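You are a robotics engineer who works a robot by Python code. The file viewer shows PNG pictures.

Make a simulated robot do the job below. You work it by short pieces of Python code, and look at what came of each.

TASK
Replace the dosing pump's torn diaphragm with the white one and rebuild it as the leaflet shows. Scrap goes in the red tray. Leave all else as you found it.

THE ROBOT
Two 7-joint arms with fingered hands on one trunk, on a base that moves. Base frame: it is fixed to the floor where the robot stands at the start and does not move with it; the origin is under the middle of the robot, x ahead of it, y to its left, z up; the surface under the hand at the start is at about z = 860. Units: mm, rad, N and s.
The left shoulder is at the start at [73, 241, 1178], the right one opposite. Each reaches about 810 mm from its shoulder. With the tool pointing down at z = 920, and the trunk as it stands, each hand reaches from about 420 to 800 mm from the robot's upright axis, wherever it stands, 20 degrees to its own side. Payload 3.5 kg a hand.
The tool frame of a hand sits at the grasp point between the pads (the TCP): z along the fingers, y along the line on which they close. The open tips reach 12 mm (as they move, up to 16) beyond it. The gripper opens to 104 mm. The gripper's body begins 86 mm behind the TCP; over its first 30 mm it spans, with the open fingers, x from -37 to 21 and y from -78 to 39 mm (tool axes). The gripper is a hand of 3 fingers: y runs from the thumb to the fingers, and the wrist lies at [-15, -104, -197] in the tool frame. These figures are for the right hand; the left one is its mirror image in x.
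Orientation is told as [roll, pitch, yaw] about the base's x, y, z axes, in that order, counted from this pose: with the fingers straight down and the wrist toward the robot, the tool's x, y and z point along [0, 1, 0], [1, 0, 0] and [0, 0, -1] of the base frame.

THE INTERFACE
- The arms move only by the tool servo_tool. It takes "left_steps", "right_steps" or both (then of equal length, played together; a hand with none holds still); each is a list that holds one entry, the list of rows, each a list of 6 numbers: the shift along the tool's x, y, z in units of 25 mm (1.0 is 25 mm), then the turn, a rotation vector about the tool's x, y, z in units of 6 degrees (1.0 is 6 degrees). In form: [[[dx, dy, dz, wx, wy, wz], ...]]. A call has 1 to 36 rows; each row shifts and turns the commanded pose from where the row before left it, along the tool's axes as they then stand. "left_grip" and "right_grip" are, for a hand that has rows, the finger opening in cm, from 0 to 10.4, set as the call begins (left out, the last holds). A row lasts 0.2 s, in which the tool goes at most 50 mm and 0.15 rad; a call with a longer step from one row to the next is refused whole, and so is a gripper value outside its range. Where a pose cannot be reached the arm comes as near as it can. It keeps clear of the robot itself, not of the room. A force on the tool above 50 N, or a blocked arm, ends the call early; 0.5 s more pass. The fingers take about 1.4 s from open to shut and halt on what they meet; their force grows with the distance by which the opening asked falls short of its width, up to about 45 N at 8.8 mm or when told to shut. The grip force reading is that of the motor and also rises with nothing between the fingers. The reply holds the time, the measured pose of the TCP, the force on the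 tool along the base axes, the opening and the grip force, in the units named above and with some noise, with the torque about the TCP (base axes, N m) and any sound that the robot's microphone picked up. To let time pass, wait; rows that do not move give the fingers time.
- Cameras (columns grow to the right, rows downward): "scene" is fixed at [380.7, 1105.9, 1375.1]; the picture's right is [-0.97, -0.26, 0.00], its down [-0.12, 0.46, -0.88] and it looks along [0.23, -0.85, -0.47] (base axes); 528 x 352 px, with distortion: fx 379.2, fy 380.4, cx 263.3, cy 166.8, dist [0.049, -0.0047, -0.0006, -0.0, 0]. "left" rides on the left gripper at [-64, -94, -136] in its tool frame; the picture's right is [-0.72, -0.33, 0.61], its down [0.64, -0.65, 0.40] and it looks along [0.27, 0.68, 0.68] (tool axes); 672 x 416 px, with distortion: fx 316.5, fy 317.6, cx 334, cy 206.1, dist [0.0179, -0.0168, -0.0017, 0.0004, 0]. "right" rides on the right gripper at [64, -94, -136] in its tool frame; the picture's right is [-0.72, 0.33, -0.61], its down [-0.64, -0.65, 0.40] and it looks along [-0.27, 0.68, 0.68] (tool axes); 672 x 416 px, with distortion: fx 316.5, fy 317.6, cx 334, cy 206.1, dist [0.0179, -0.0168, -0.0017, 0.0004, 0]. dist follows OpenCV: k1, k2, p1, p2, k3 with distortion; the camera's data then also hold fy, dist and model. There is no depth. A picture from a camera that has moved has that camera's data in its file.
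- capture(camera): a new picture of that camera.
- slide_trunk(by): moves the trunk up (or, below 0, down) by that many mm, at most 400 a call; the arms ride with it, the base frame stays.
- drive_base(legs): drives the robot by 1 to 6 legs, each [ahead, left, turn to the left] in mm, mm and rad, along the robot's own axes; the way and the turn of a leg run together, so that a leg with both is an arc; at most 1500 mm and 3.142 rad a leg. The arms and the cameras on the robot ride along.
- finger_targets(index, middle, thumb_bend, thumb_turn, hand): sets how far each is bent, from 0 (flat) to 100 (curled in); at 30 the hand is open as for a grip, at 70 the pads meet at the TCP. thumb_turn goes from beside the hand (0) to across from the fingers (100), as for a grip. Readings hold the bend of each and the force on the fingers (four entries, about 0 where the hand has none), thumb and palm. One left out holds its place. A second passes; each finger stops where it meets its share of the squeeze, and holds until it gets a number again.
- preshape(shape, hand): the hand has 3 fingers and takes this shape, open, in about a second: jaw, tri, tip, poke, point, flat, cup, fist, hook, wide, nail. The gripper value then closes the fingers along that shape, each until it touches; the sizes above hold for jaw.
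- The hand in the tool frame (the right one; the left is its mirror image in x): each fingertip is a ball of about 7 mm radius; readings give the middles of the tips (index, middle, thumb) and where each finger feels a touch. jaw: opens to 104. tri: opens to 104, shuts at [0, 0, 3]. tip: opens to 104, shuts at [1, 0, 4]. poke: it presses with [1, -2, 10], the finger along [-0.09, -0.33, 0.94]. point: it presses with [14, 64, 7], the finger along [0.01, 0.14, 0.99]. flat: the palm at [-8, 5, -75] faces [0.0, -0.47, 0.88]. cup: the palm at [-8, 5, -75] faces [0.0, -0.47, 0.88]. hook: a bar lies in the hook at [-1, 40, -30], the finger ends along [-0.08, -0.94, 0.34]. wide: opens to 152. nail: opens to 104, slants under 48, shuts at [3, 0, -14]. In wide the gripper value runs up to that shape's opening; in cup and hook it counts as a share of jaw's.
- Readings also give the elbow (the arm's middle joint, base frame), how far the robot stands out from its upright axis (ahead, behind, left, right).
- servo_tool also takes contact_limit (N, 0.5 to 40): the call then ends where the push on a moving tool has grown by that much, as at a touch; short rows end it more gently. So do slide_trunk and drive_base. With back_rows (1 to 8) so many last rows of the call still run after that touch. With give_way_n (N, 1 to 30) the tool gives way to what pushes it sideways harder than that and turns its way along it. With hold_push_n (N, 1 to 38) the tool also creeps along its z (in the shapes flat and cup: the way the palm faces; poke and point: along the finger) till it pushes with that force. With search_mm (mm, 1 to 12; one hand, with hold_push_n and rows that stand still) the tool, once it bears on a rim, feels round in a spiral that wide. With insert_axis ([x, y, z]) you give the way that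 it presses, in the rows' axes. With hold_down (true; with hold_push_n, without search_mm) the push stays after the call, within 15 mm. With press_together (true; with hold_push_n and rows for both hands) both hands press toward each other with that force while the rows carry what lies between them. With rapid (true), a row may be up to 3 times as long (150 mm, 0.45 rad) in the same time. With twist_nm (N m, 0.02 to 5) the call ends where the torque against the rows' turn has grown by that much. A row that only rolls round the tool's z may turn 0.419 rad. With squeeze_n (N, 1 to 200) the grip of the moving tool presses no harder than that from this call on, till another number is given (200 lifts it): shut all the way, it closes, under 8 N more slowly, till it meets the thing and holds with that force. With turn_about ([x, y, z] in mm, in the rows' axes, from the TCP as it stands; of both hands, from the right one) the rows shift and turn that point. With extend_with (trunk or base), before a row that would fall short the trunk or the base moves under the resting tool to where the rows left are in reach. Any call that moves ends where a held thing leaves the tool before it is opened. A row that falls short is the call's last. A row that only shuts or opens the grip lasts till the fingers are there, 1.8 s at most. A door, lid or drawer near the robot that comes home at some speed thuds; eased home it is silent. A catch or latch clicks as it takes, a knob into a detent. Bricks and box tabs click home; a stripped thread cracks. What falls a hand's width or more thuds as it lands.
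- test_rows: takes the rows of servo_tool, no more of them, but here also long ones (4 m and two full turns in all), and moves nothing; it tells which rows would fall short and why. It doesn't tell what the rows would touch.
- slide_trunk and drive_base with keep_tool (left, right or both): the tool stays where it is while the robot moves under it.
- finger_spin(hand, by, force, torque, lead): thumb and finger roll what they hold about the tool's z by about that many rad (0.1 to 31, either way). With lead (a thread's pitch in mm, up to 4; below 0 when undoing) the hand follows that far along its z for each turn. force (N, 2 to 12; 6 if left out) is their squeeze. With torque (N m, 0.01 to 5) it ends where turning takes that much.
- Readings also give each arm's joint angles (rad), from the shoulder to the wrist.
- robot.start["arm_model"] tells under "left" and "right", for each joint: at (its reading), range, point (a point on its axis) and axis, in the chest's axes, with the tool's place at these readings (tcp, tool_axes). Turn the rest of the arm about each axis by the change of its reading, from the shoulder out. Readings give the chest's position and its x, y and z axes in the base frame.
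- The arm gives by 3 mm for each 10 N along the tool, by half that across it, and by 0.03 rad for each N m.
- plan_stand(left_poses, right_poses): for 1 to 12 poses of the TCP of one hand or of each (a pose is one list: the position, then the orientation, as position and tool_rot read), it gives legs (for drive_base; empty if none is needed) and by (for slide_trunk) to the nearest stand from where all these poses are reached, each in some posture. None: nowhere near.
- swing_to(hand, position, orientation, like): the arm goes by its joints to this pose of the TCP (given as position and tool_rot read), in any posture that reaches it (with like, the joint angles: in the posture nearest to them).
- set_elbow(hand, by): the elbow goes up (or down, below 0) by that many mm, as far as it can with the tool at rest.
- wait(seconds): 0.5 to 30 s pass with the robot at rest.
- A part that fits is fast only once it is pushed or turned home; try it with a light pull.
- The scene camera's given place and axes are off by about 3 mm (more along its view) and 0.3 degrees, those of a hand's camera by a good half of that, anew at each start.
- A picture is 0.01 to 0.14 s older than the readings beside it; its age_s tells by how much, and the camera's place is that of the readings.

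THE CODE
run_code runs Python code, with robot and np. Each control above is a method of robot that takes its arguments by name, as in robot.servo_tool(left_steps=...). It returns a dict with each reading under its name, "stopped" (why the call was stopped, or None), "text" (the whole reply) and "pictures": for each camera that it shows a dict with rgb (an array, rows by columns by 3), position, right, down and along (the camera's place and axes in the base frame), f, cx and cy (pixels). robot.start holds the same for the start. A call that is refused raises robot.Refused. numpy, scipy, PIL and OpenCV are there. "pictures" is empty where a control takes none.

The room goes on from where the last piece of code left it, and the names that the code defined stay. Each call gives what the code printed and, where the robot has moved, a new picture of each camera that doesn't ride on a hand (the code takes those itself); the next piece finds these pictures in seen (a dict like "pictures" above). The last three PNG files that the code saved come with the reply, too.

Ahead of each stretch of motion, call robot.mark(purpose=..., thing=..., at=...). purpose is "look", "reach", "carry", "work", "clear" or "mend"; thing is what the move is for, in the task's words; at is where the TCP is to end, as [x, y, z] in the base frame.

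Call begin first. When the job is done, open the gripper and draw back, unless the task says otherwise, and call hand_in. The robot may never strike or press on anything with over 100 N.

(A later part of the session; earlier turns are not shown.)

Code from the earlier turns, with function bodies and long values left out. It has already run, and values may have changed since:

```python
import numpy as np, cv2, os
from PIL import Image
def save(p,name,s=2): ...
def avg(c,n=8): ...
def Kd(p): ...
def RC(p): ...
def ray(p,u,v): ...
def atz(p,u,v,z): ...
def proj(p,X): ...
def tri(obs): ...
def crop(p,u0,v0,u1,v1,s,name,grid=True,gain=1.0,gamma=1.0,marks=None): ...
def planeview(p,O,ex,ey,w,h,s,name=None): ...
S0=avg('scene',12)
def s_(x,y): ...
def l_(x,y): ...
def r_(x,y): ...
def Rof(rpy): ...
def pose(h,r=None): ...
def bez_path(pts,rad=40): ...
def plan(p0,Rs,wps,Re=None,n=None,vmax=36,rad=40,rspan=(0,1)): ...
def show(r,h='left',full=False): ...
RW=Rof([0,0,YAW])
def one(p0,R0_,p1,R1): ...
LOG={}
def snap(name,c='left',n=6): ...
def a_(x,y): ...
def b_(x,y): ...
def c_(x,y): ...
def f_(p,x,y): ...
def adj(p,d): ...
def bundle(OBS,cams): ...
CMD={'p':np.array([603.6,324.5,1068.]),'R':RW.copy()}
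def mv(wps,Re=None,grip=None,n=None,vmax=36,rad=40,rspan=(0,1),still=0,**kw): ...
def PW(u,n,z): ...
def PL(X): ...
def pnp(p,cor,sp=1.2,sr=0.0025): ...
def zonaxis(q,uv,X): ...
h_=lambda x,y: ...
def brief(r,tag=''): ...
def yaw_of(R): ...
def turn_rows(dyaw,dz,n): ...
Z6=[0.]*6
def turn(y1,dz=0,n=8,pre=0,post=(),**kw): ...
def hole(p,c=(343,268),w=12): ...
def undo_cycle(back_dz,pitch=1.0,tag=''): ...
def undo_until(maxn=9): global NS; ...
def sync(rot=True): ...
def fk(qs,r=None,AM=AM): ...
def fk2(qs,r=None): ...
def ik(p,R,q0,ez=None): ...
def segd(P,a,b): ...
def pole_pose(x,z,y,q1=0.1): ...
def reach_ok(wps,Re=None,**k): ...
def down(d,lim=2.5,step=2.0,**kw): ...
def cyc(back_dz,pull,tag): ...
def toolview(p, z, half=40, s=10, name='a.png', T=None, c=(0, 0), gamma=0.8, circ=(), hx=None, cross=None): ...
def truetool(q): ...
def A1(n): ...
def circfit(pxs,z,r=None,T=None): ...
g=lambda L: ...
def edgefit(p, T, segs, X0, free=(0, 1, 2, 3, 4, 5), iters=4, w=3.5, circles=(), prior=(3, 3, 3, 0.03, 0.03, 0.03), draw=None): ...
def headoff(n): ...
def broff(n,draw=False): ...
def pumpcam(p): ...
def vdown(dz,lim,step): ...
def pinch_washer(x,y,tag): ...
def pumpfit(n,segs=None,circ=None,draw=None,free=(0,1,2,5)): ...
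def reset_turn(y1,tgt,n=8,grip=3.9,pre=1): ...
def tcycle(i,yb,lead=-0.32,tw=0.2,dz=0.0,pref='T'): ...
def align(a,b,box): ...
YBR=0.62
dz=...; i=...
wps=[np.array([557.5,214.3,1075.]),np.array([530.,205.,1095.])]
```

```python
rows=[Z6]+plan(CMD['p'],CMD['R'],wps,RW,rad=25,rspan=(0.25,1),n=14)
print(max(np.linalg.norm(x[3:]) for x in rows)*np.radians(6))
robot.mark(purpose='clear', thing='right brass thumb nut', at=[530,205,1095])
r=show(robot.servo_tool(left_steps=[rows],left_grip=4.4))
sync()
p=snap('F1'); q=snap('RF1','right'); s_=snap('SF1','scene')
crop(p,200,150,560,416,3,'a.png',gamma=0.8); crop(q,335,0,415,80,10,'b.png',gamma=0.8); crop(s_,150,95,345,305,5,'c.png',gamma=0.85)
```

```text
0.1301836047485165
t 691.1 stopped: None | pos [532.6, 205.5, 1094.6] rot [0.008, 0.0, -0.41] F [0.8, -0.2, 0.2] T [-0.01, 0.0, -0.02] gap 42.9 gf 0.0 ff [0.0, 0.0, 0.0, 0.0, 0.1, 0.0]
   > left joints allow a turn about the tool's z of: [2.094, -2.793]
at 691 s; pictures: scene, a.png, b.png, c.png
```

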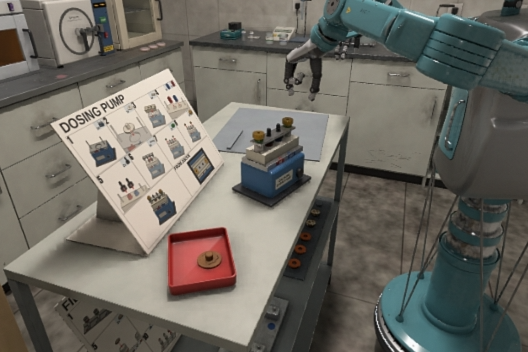

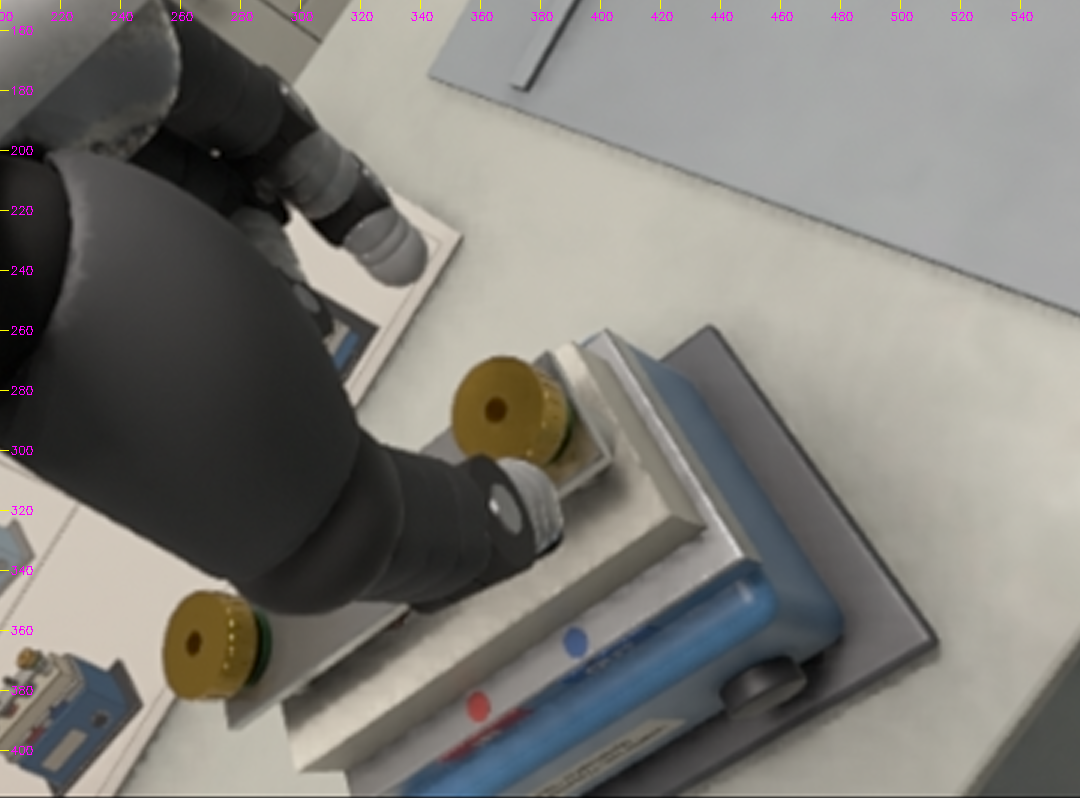

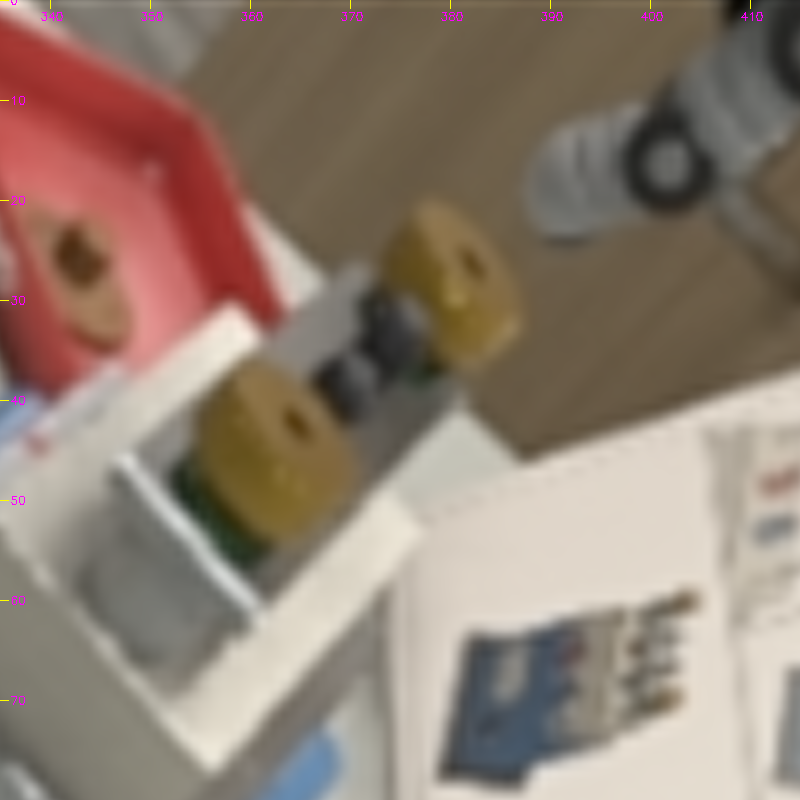

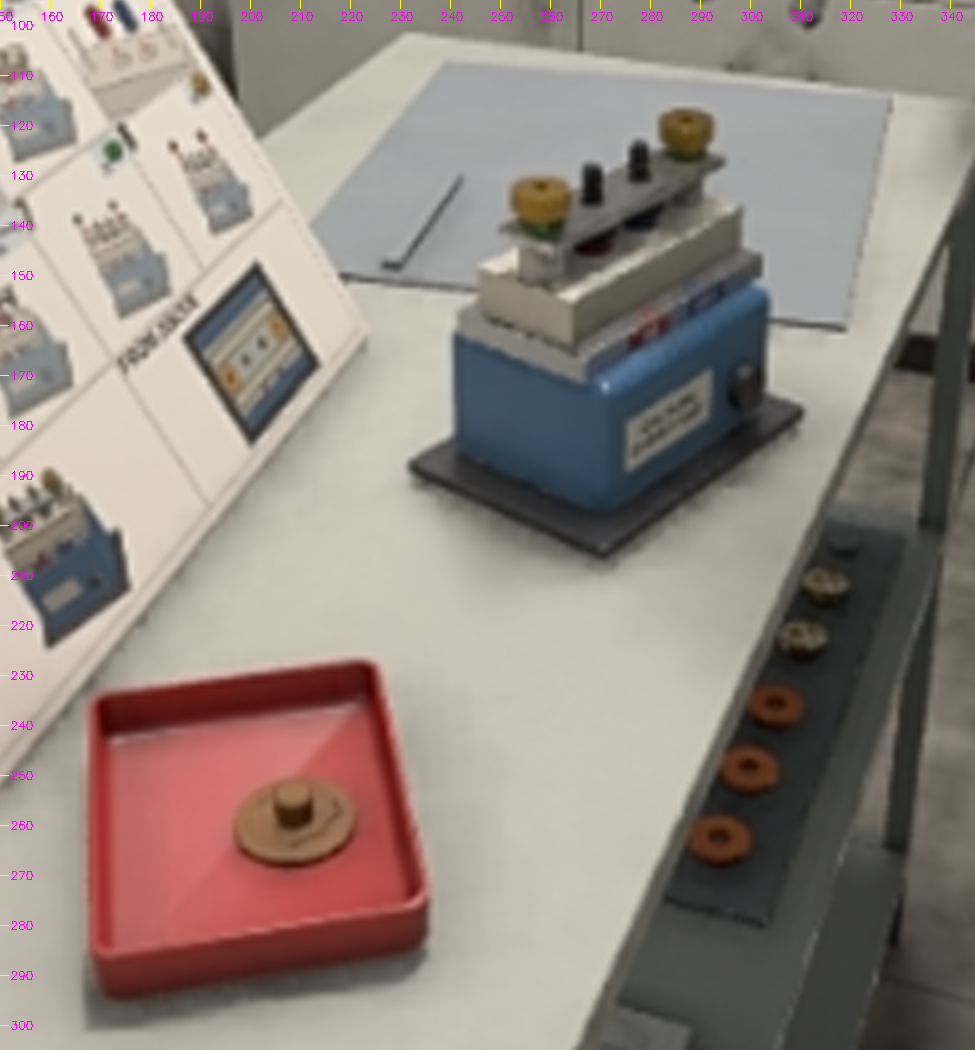

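```python
S00=S0 if 'S0' in globals() else robot.start['pictures']['scene']
print(type(S00), LOG['R1']['position'], LOG['R2']['position'], LOG['RF1']['position'])
a=crop(S00,235,105,315,185,7,'a.png',gamma=0.85); b=crop(LOG['SF1'],235,105,315,185,7,'a.png',gamma=0.85)
c=crop(LOG['R1'],335,0,415,80,7,'a.png',gamma=0.85); d=crop(LOG['RF1'],335,0,415,80,7,'a.png',gamma=0.85)
Image.fromarray(np.vstack([np.hstack([a,b]),np.hstack([c,d])])).save('a.png')
A=dict(S00); A['f32']=A.get('f32',A['rgb'].astype(np.float32))
for nm,box in [('nutL',(250,127,267,143)),('nutR',(279,114,296,128)),('body',(236,160,305,200)),('tray',(165,275,240,298)),('strip',(222,127,246,152))]:
    print(nm,align(A,LOG['SF1'],box))
for nm,box in [('nutL',(371,17,390,39)),('nutR',(353,34,373,56)),('head',(345,55,378,78))]:
    print('R',nm,align(LOG['R1'],LOG['RF1'],box))
df=np.abs(A['f32']-LOG['SF1']['f32']).mean(2)
Image.fromarray(np.clip(df*4,0,255).astype(np.uint8)).resize((1056,704)).save('b.png')
crop(LOG['T0'],160,0,640,210,2.5,'c.png',grid=False)
```

```text
<class 'dict'> [ 356.2 -295.5 1243.3] [ 356.2 -295.  1243.6] [ 355.6 -294.4 1243.1]
nutL [0.02 0.05]
nutR [-0.12  0.  ]
body [0.06 0.06]
tray [0.06 0.01]
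strip [-0.03 -0.  ]
R nutL [-0.33 -0.68]
R nutR [-0.19 -0.49]
R head [-0.17 -0.41]
at 691 s; pictures: a.png, b.png, c.png
```

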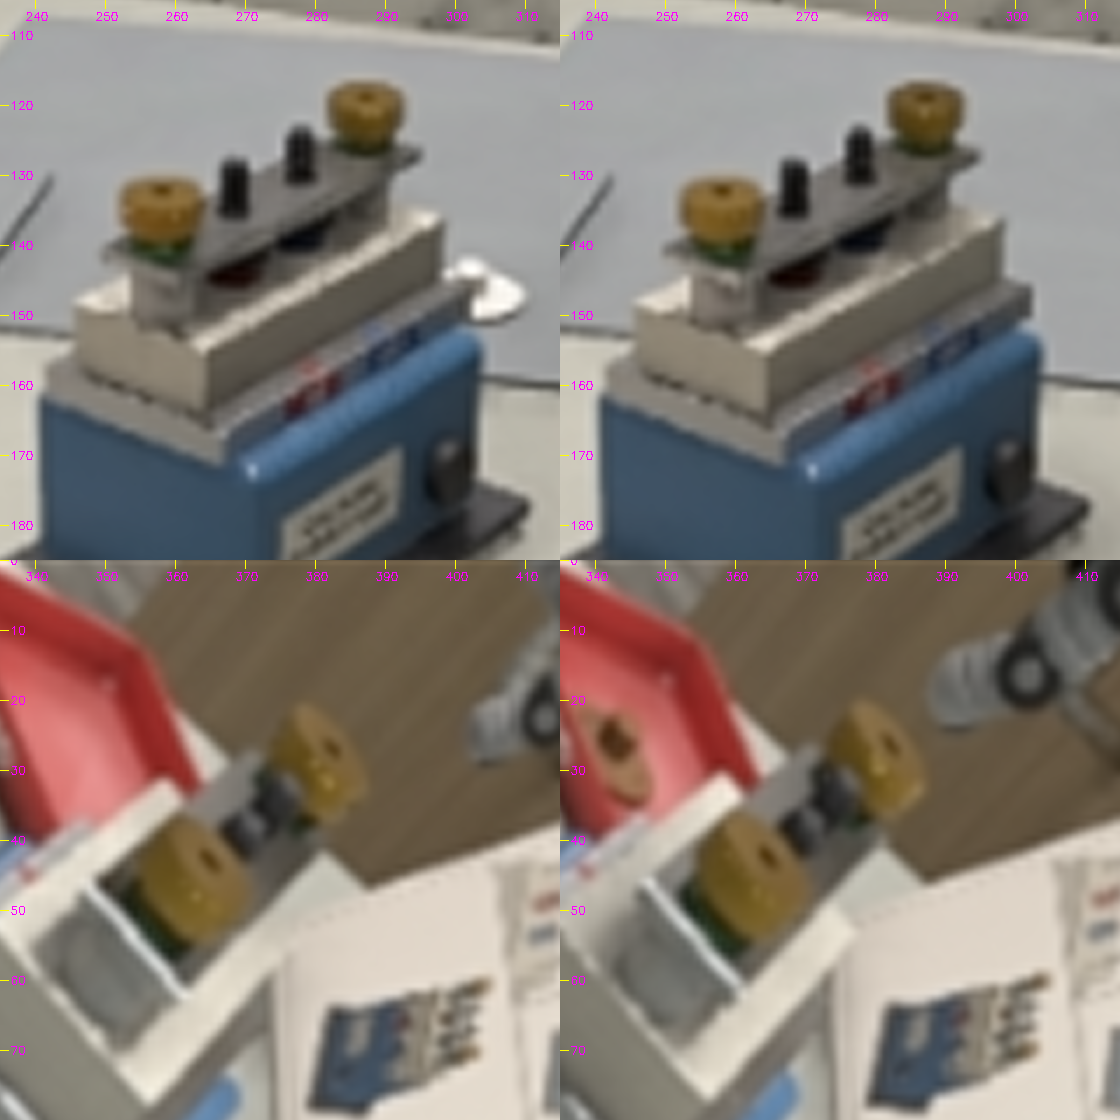

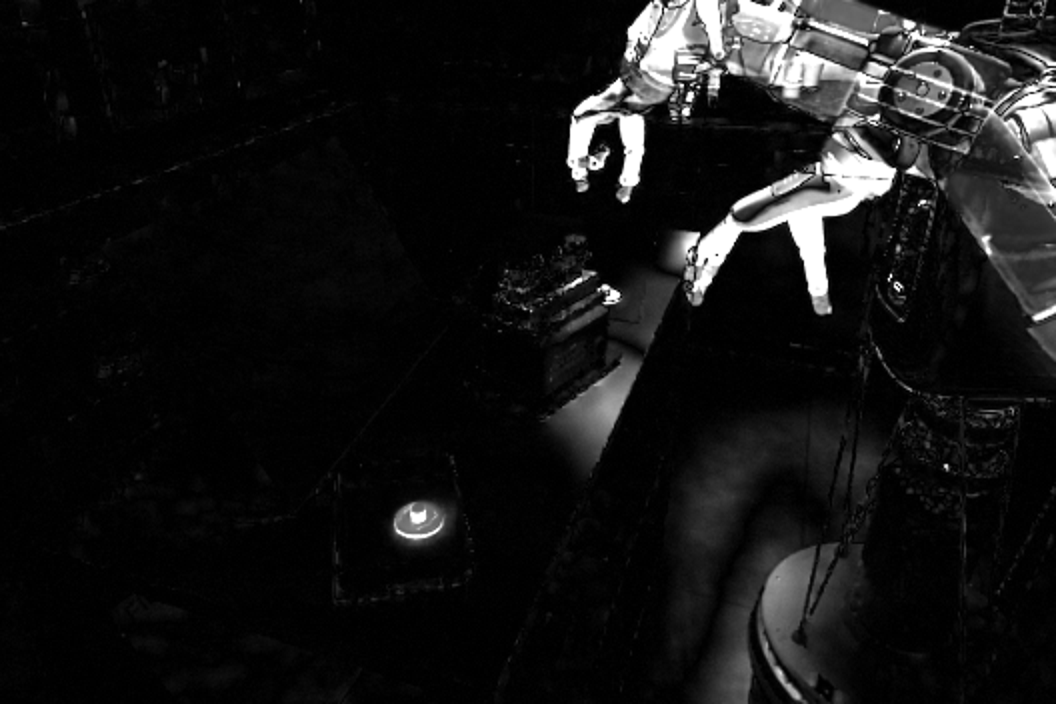

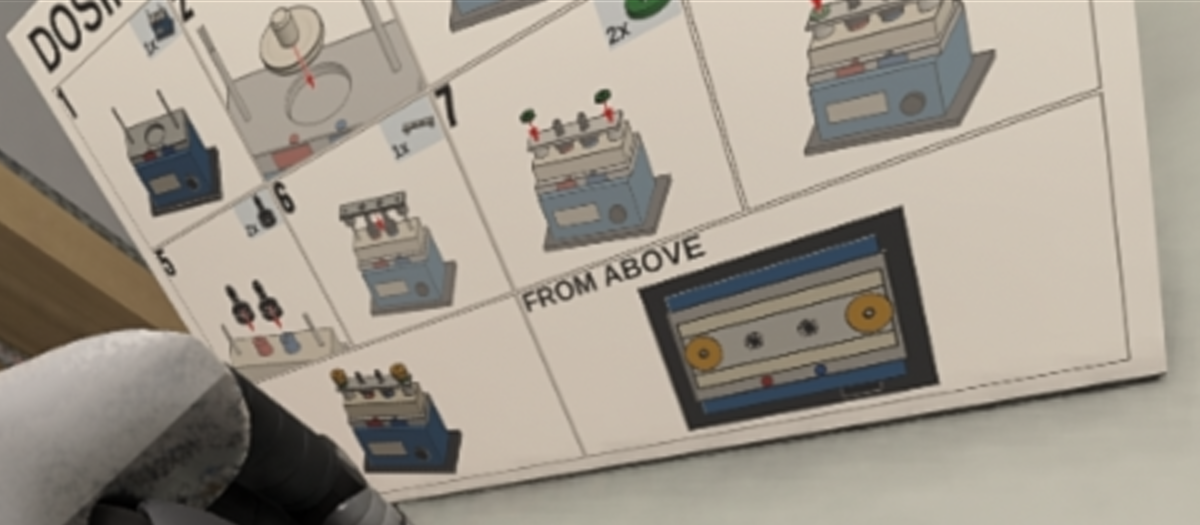

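```python
Image.fromarray(LOG['RF1']['rgb']).resize((1344,832),Image.LANCZOS).save('a.png')
ims=[np.array(Image.fromarray(LOG[n]['rgb'])) for n in ['L1','B4','H10','B7']]
Image.fromarray(np.vstack([np.hstack(ims[:2]),np.hstack(ims[2:])])).save('b.png')
crop(LOG['SF1'],50,60,230,260,6,'c.png',grid=False)
```

```text
at 691 s; pictures: a.png, b.png, c.png
```

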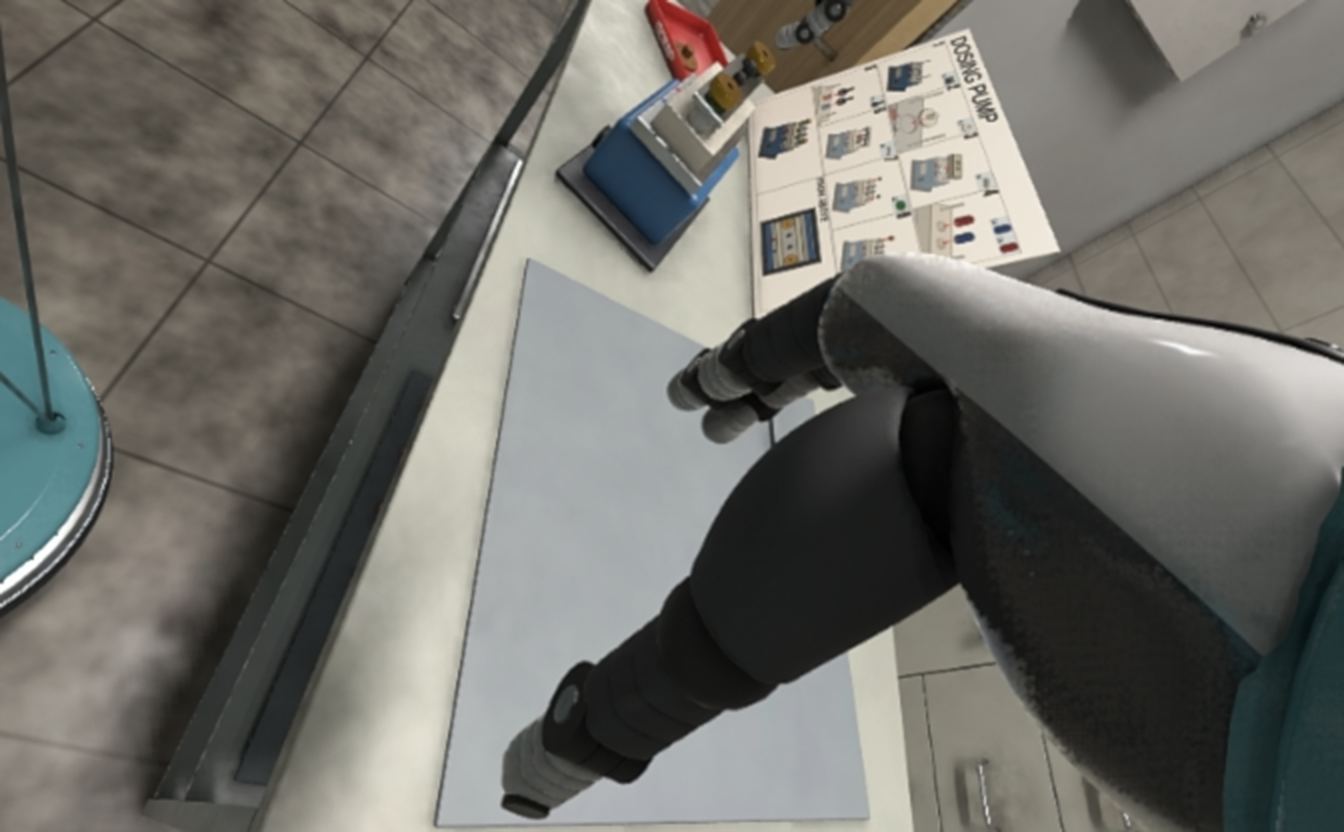

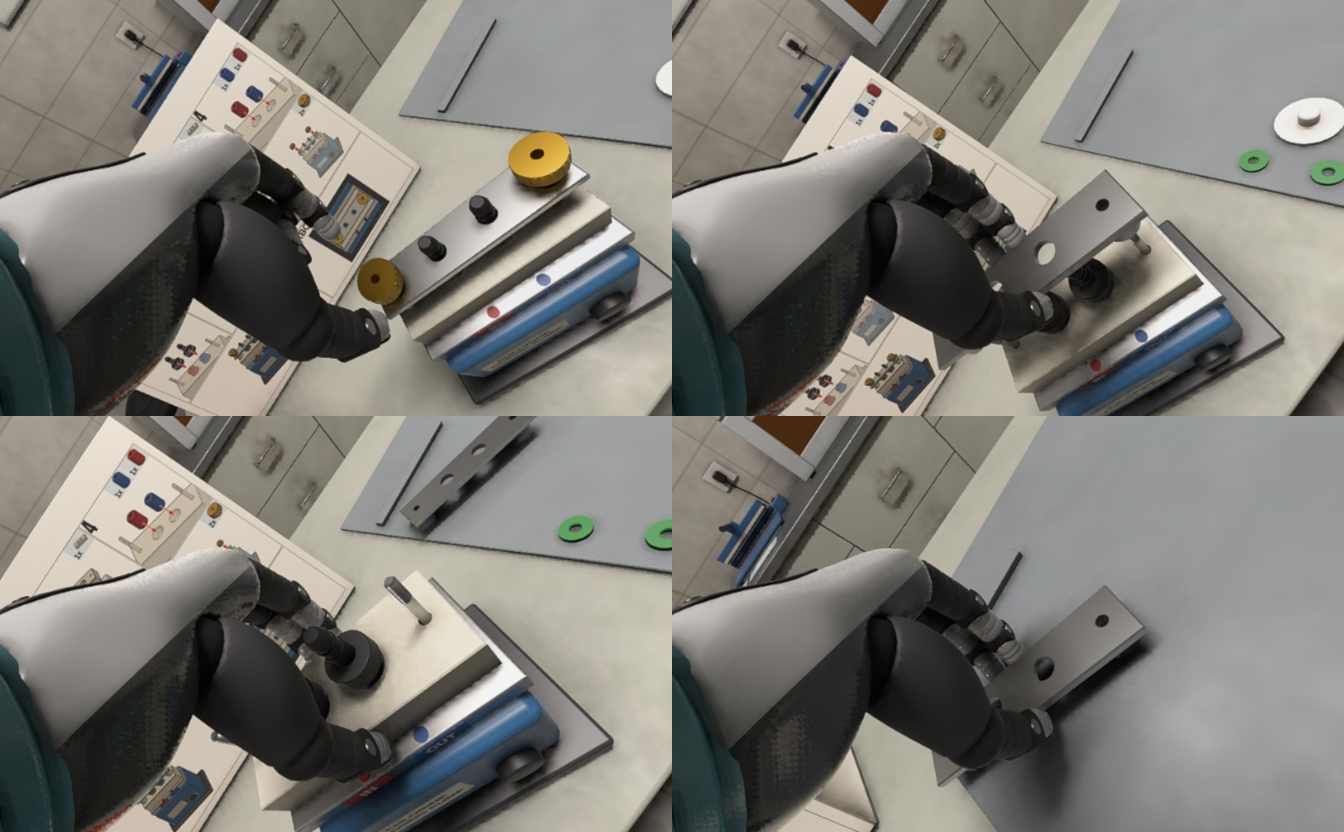

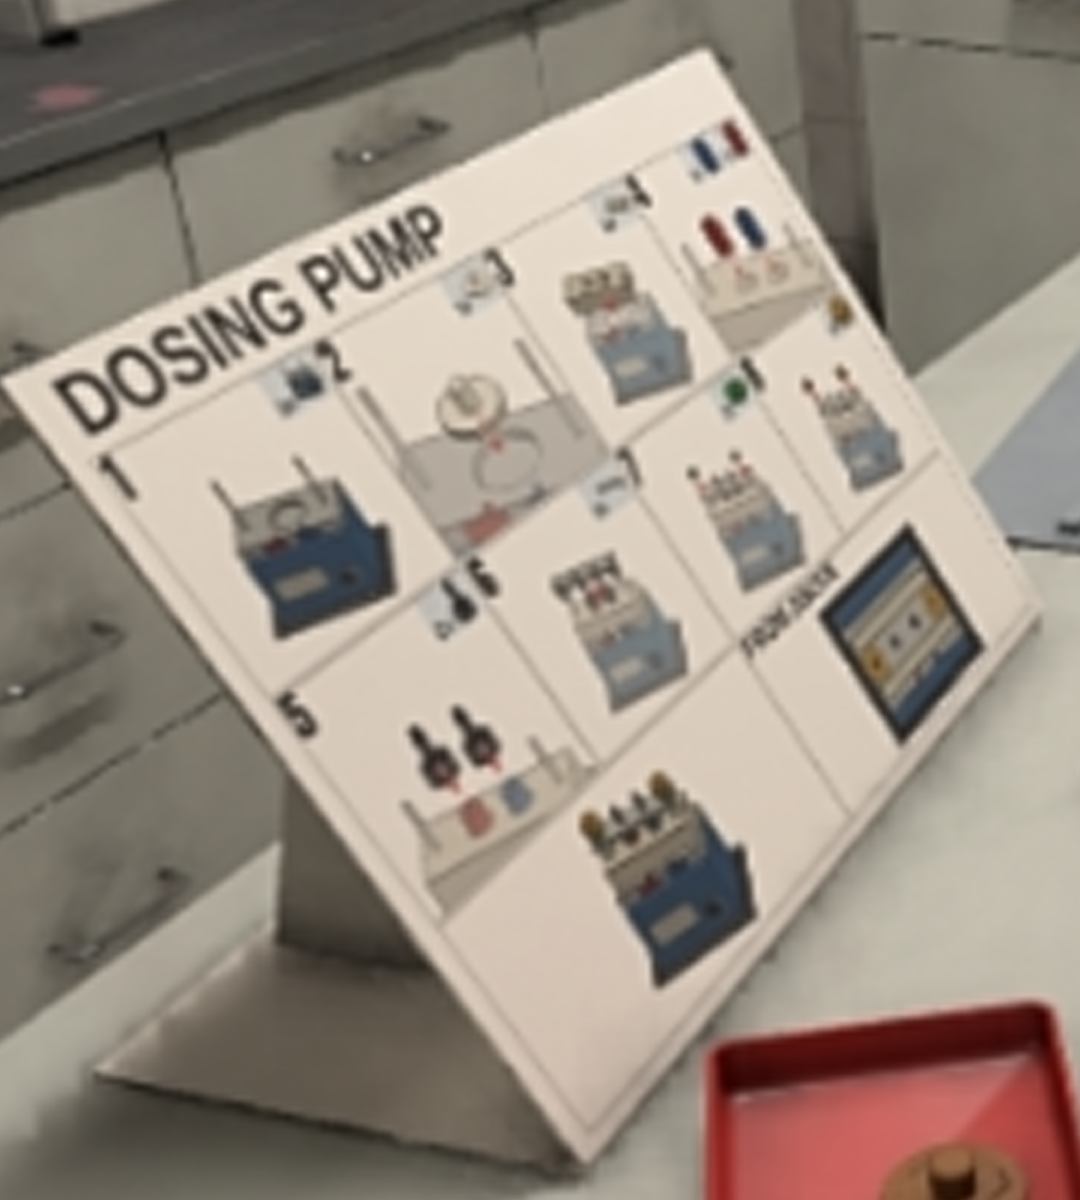

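```python
wps=[np.array([455.,225.,1115.])]
if reach_ok(wps,RW):
    robot.mark(purpose='clear', thing='dosing pump', at=[455,225,1115])
    r=mv(wps,RW,grip=10.4,n=7)
s_=snap('SF2','scene'); crop(s_,150,60,400,310,4,'a.png',gamma=0.85)
for nm,box in [('nutL',(250,127,267,143)),('nutR',(279,114,296,128)),('body',(236,160,305,200)),('tray',(165,275,240,298))]:
    print(nm,align(A,s_,box))
```

```text
t 692.9 stopped: None | pos [456.2, 225.4, 1116.0] rot [0.004, 0.001, -0.419] F [0.2, -0.5, 0.0] T [0.0, 0.04, 0.0] gap 104.1 gf 0.0 ff [0.1, 0.0, 0.1, 0.0, 0.0, 0.0]
   > left joints allow a turn about the tool's z of: [3.316, -2.793]
   cmd [ 455.  225. 1115.] err [1.2 0.4 1. ]
nutL [0.02 0.03]
nutR [-0.12  0.09]
body [-0.    0.02]
tray [ 0.04 -0.01]
at 693 s; pictures: scene, a.png
```

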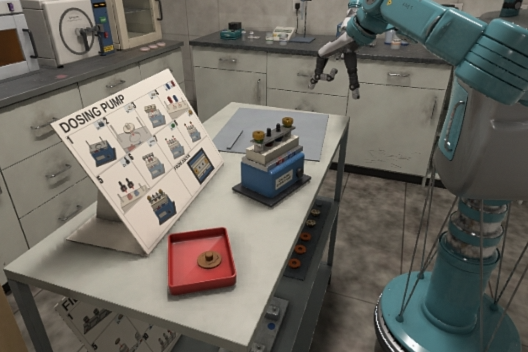

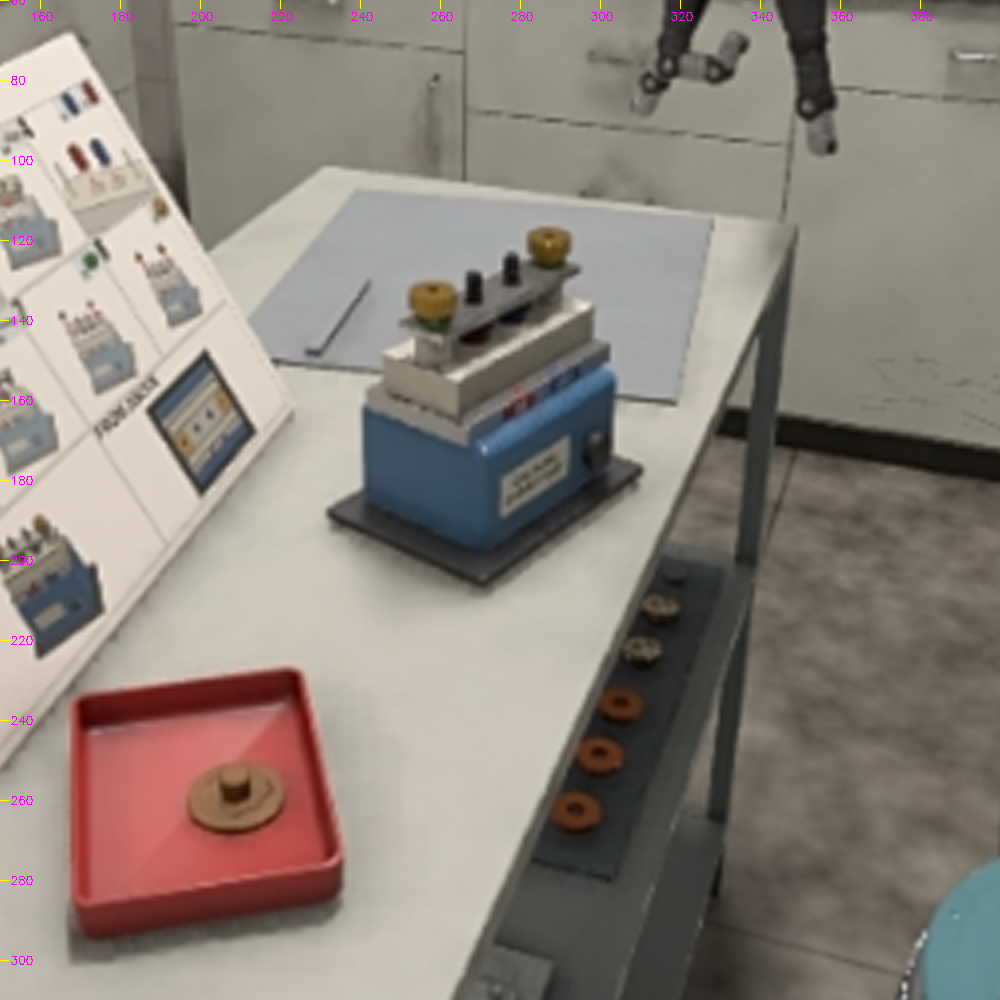

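Request:
hand_in()

```text
Handed in.
```

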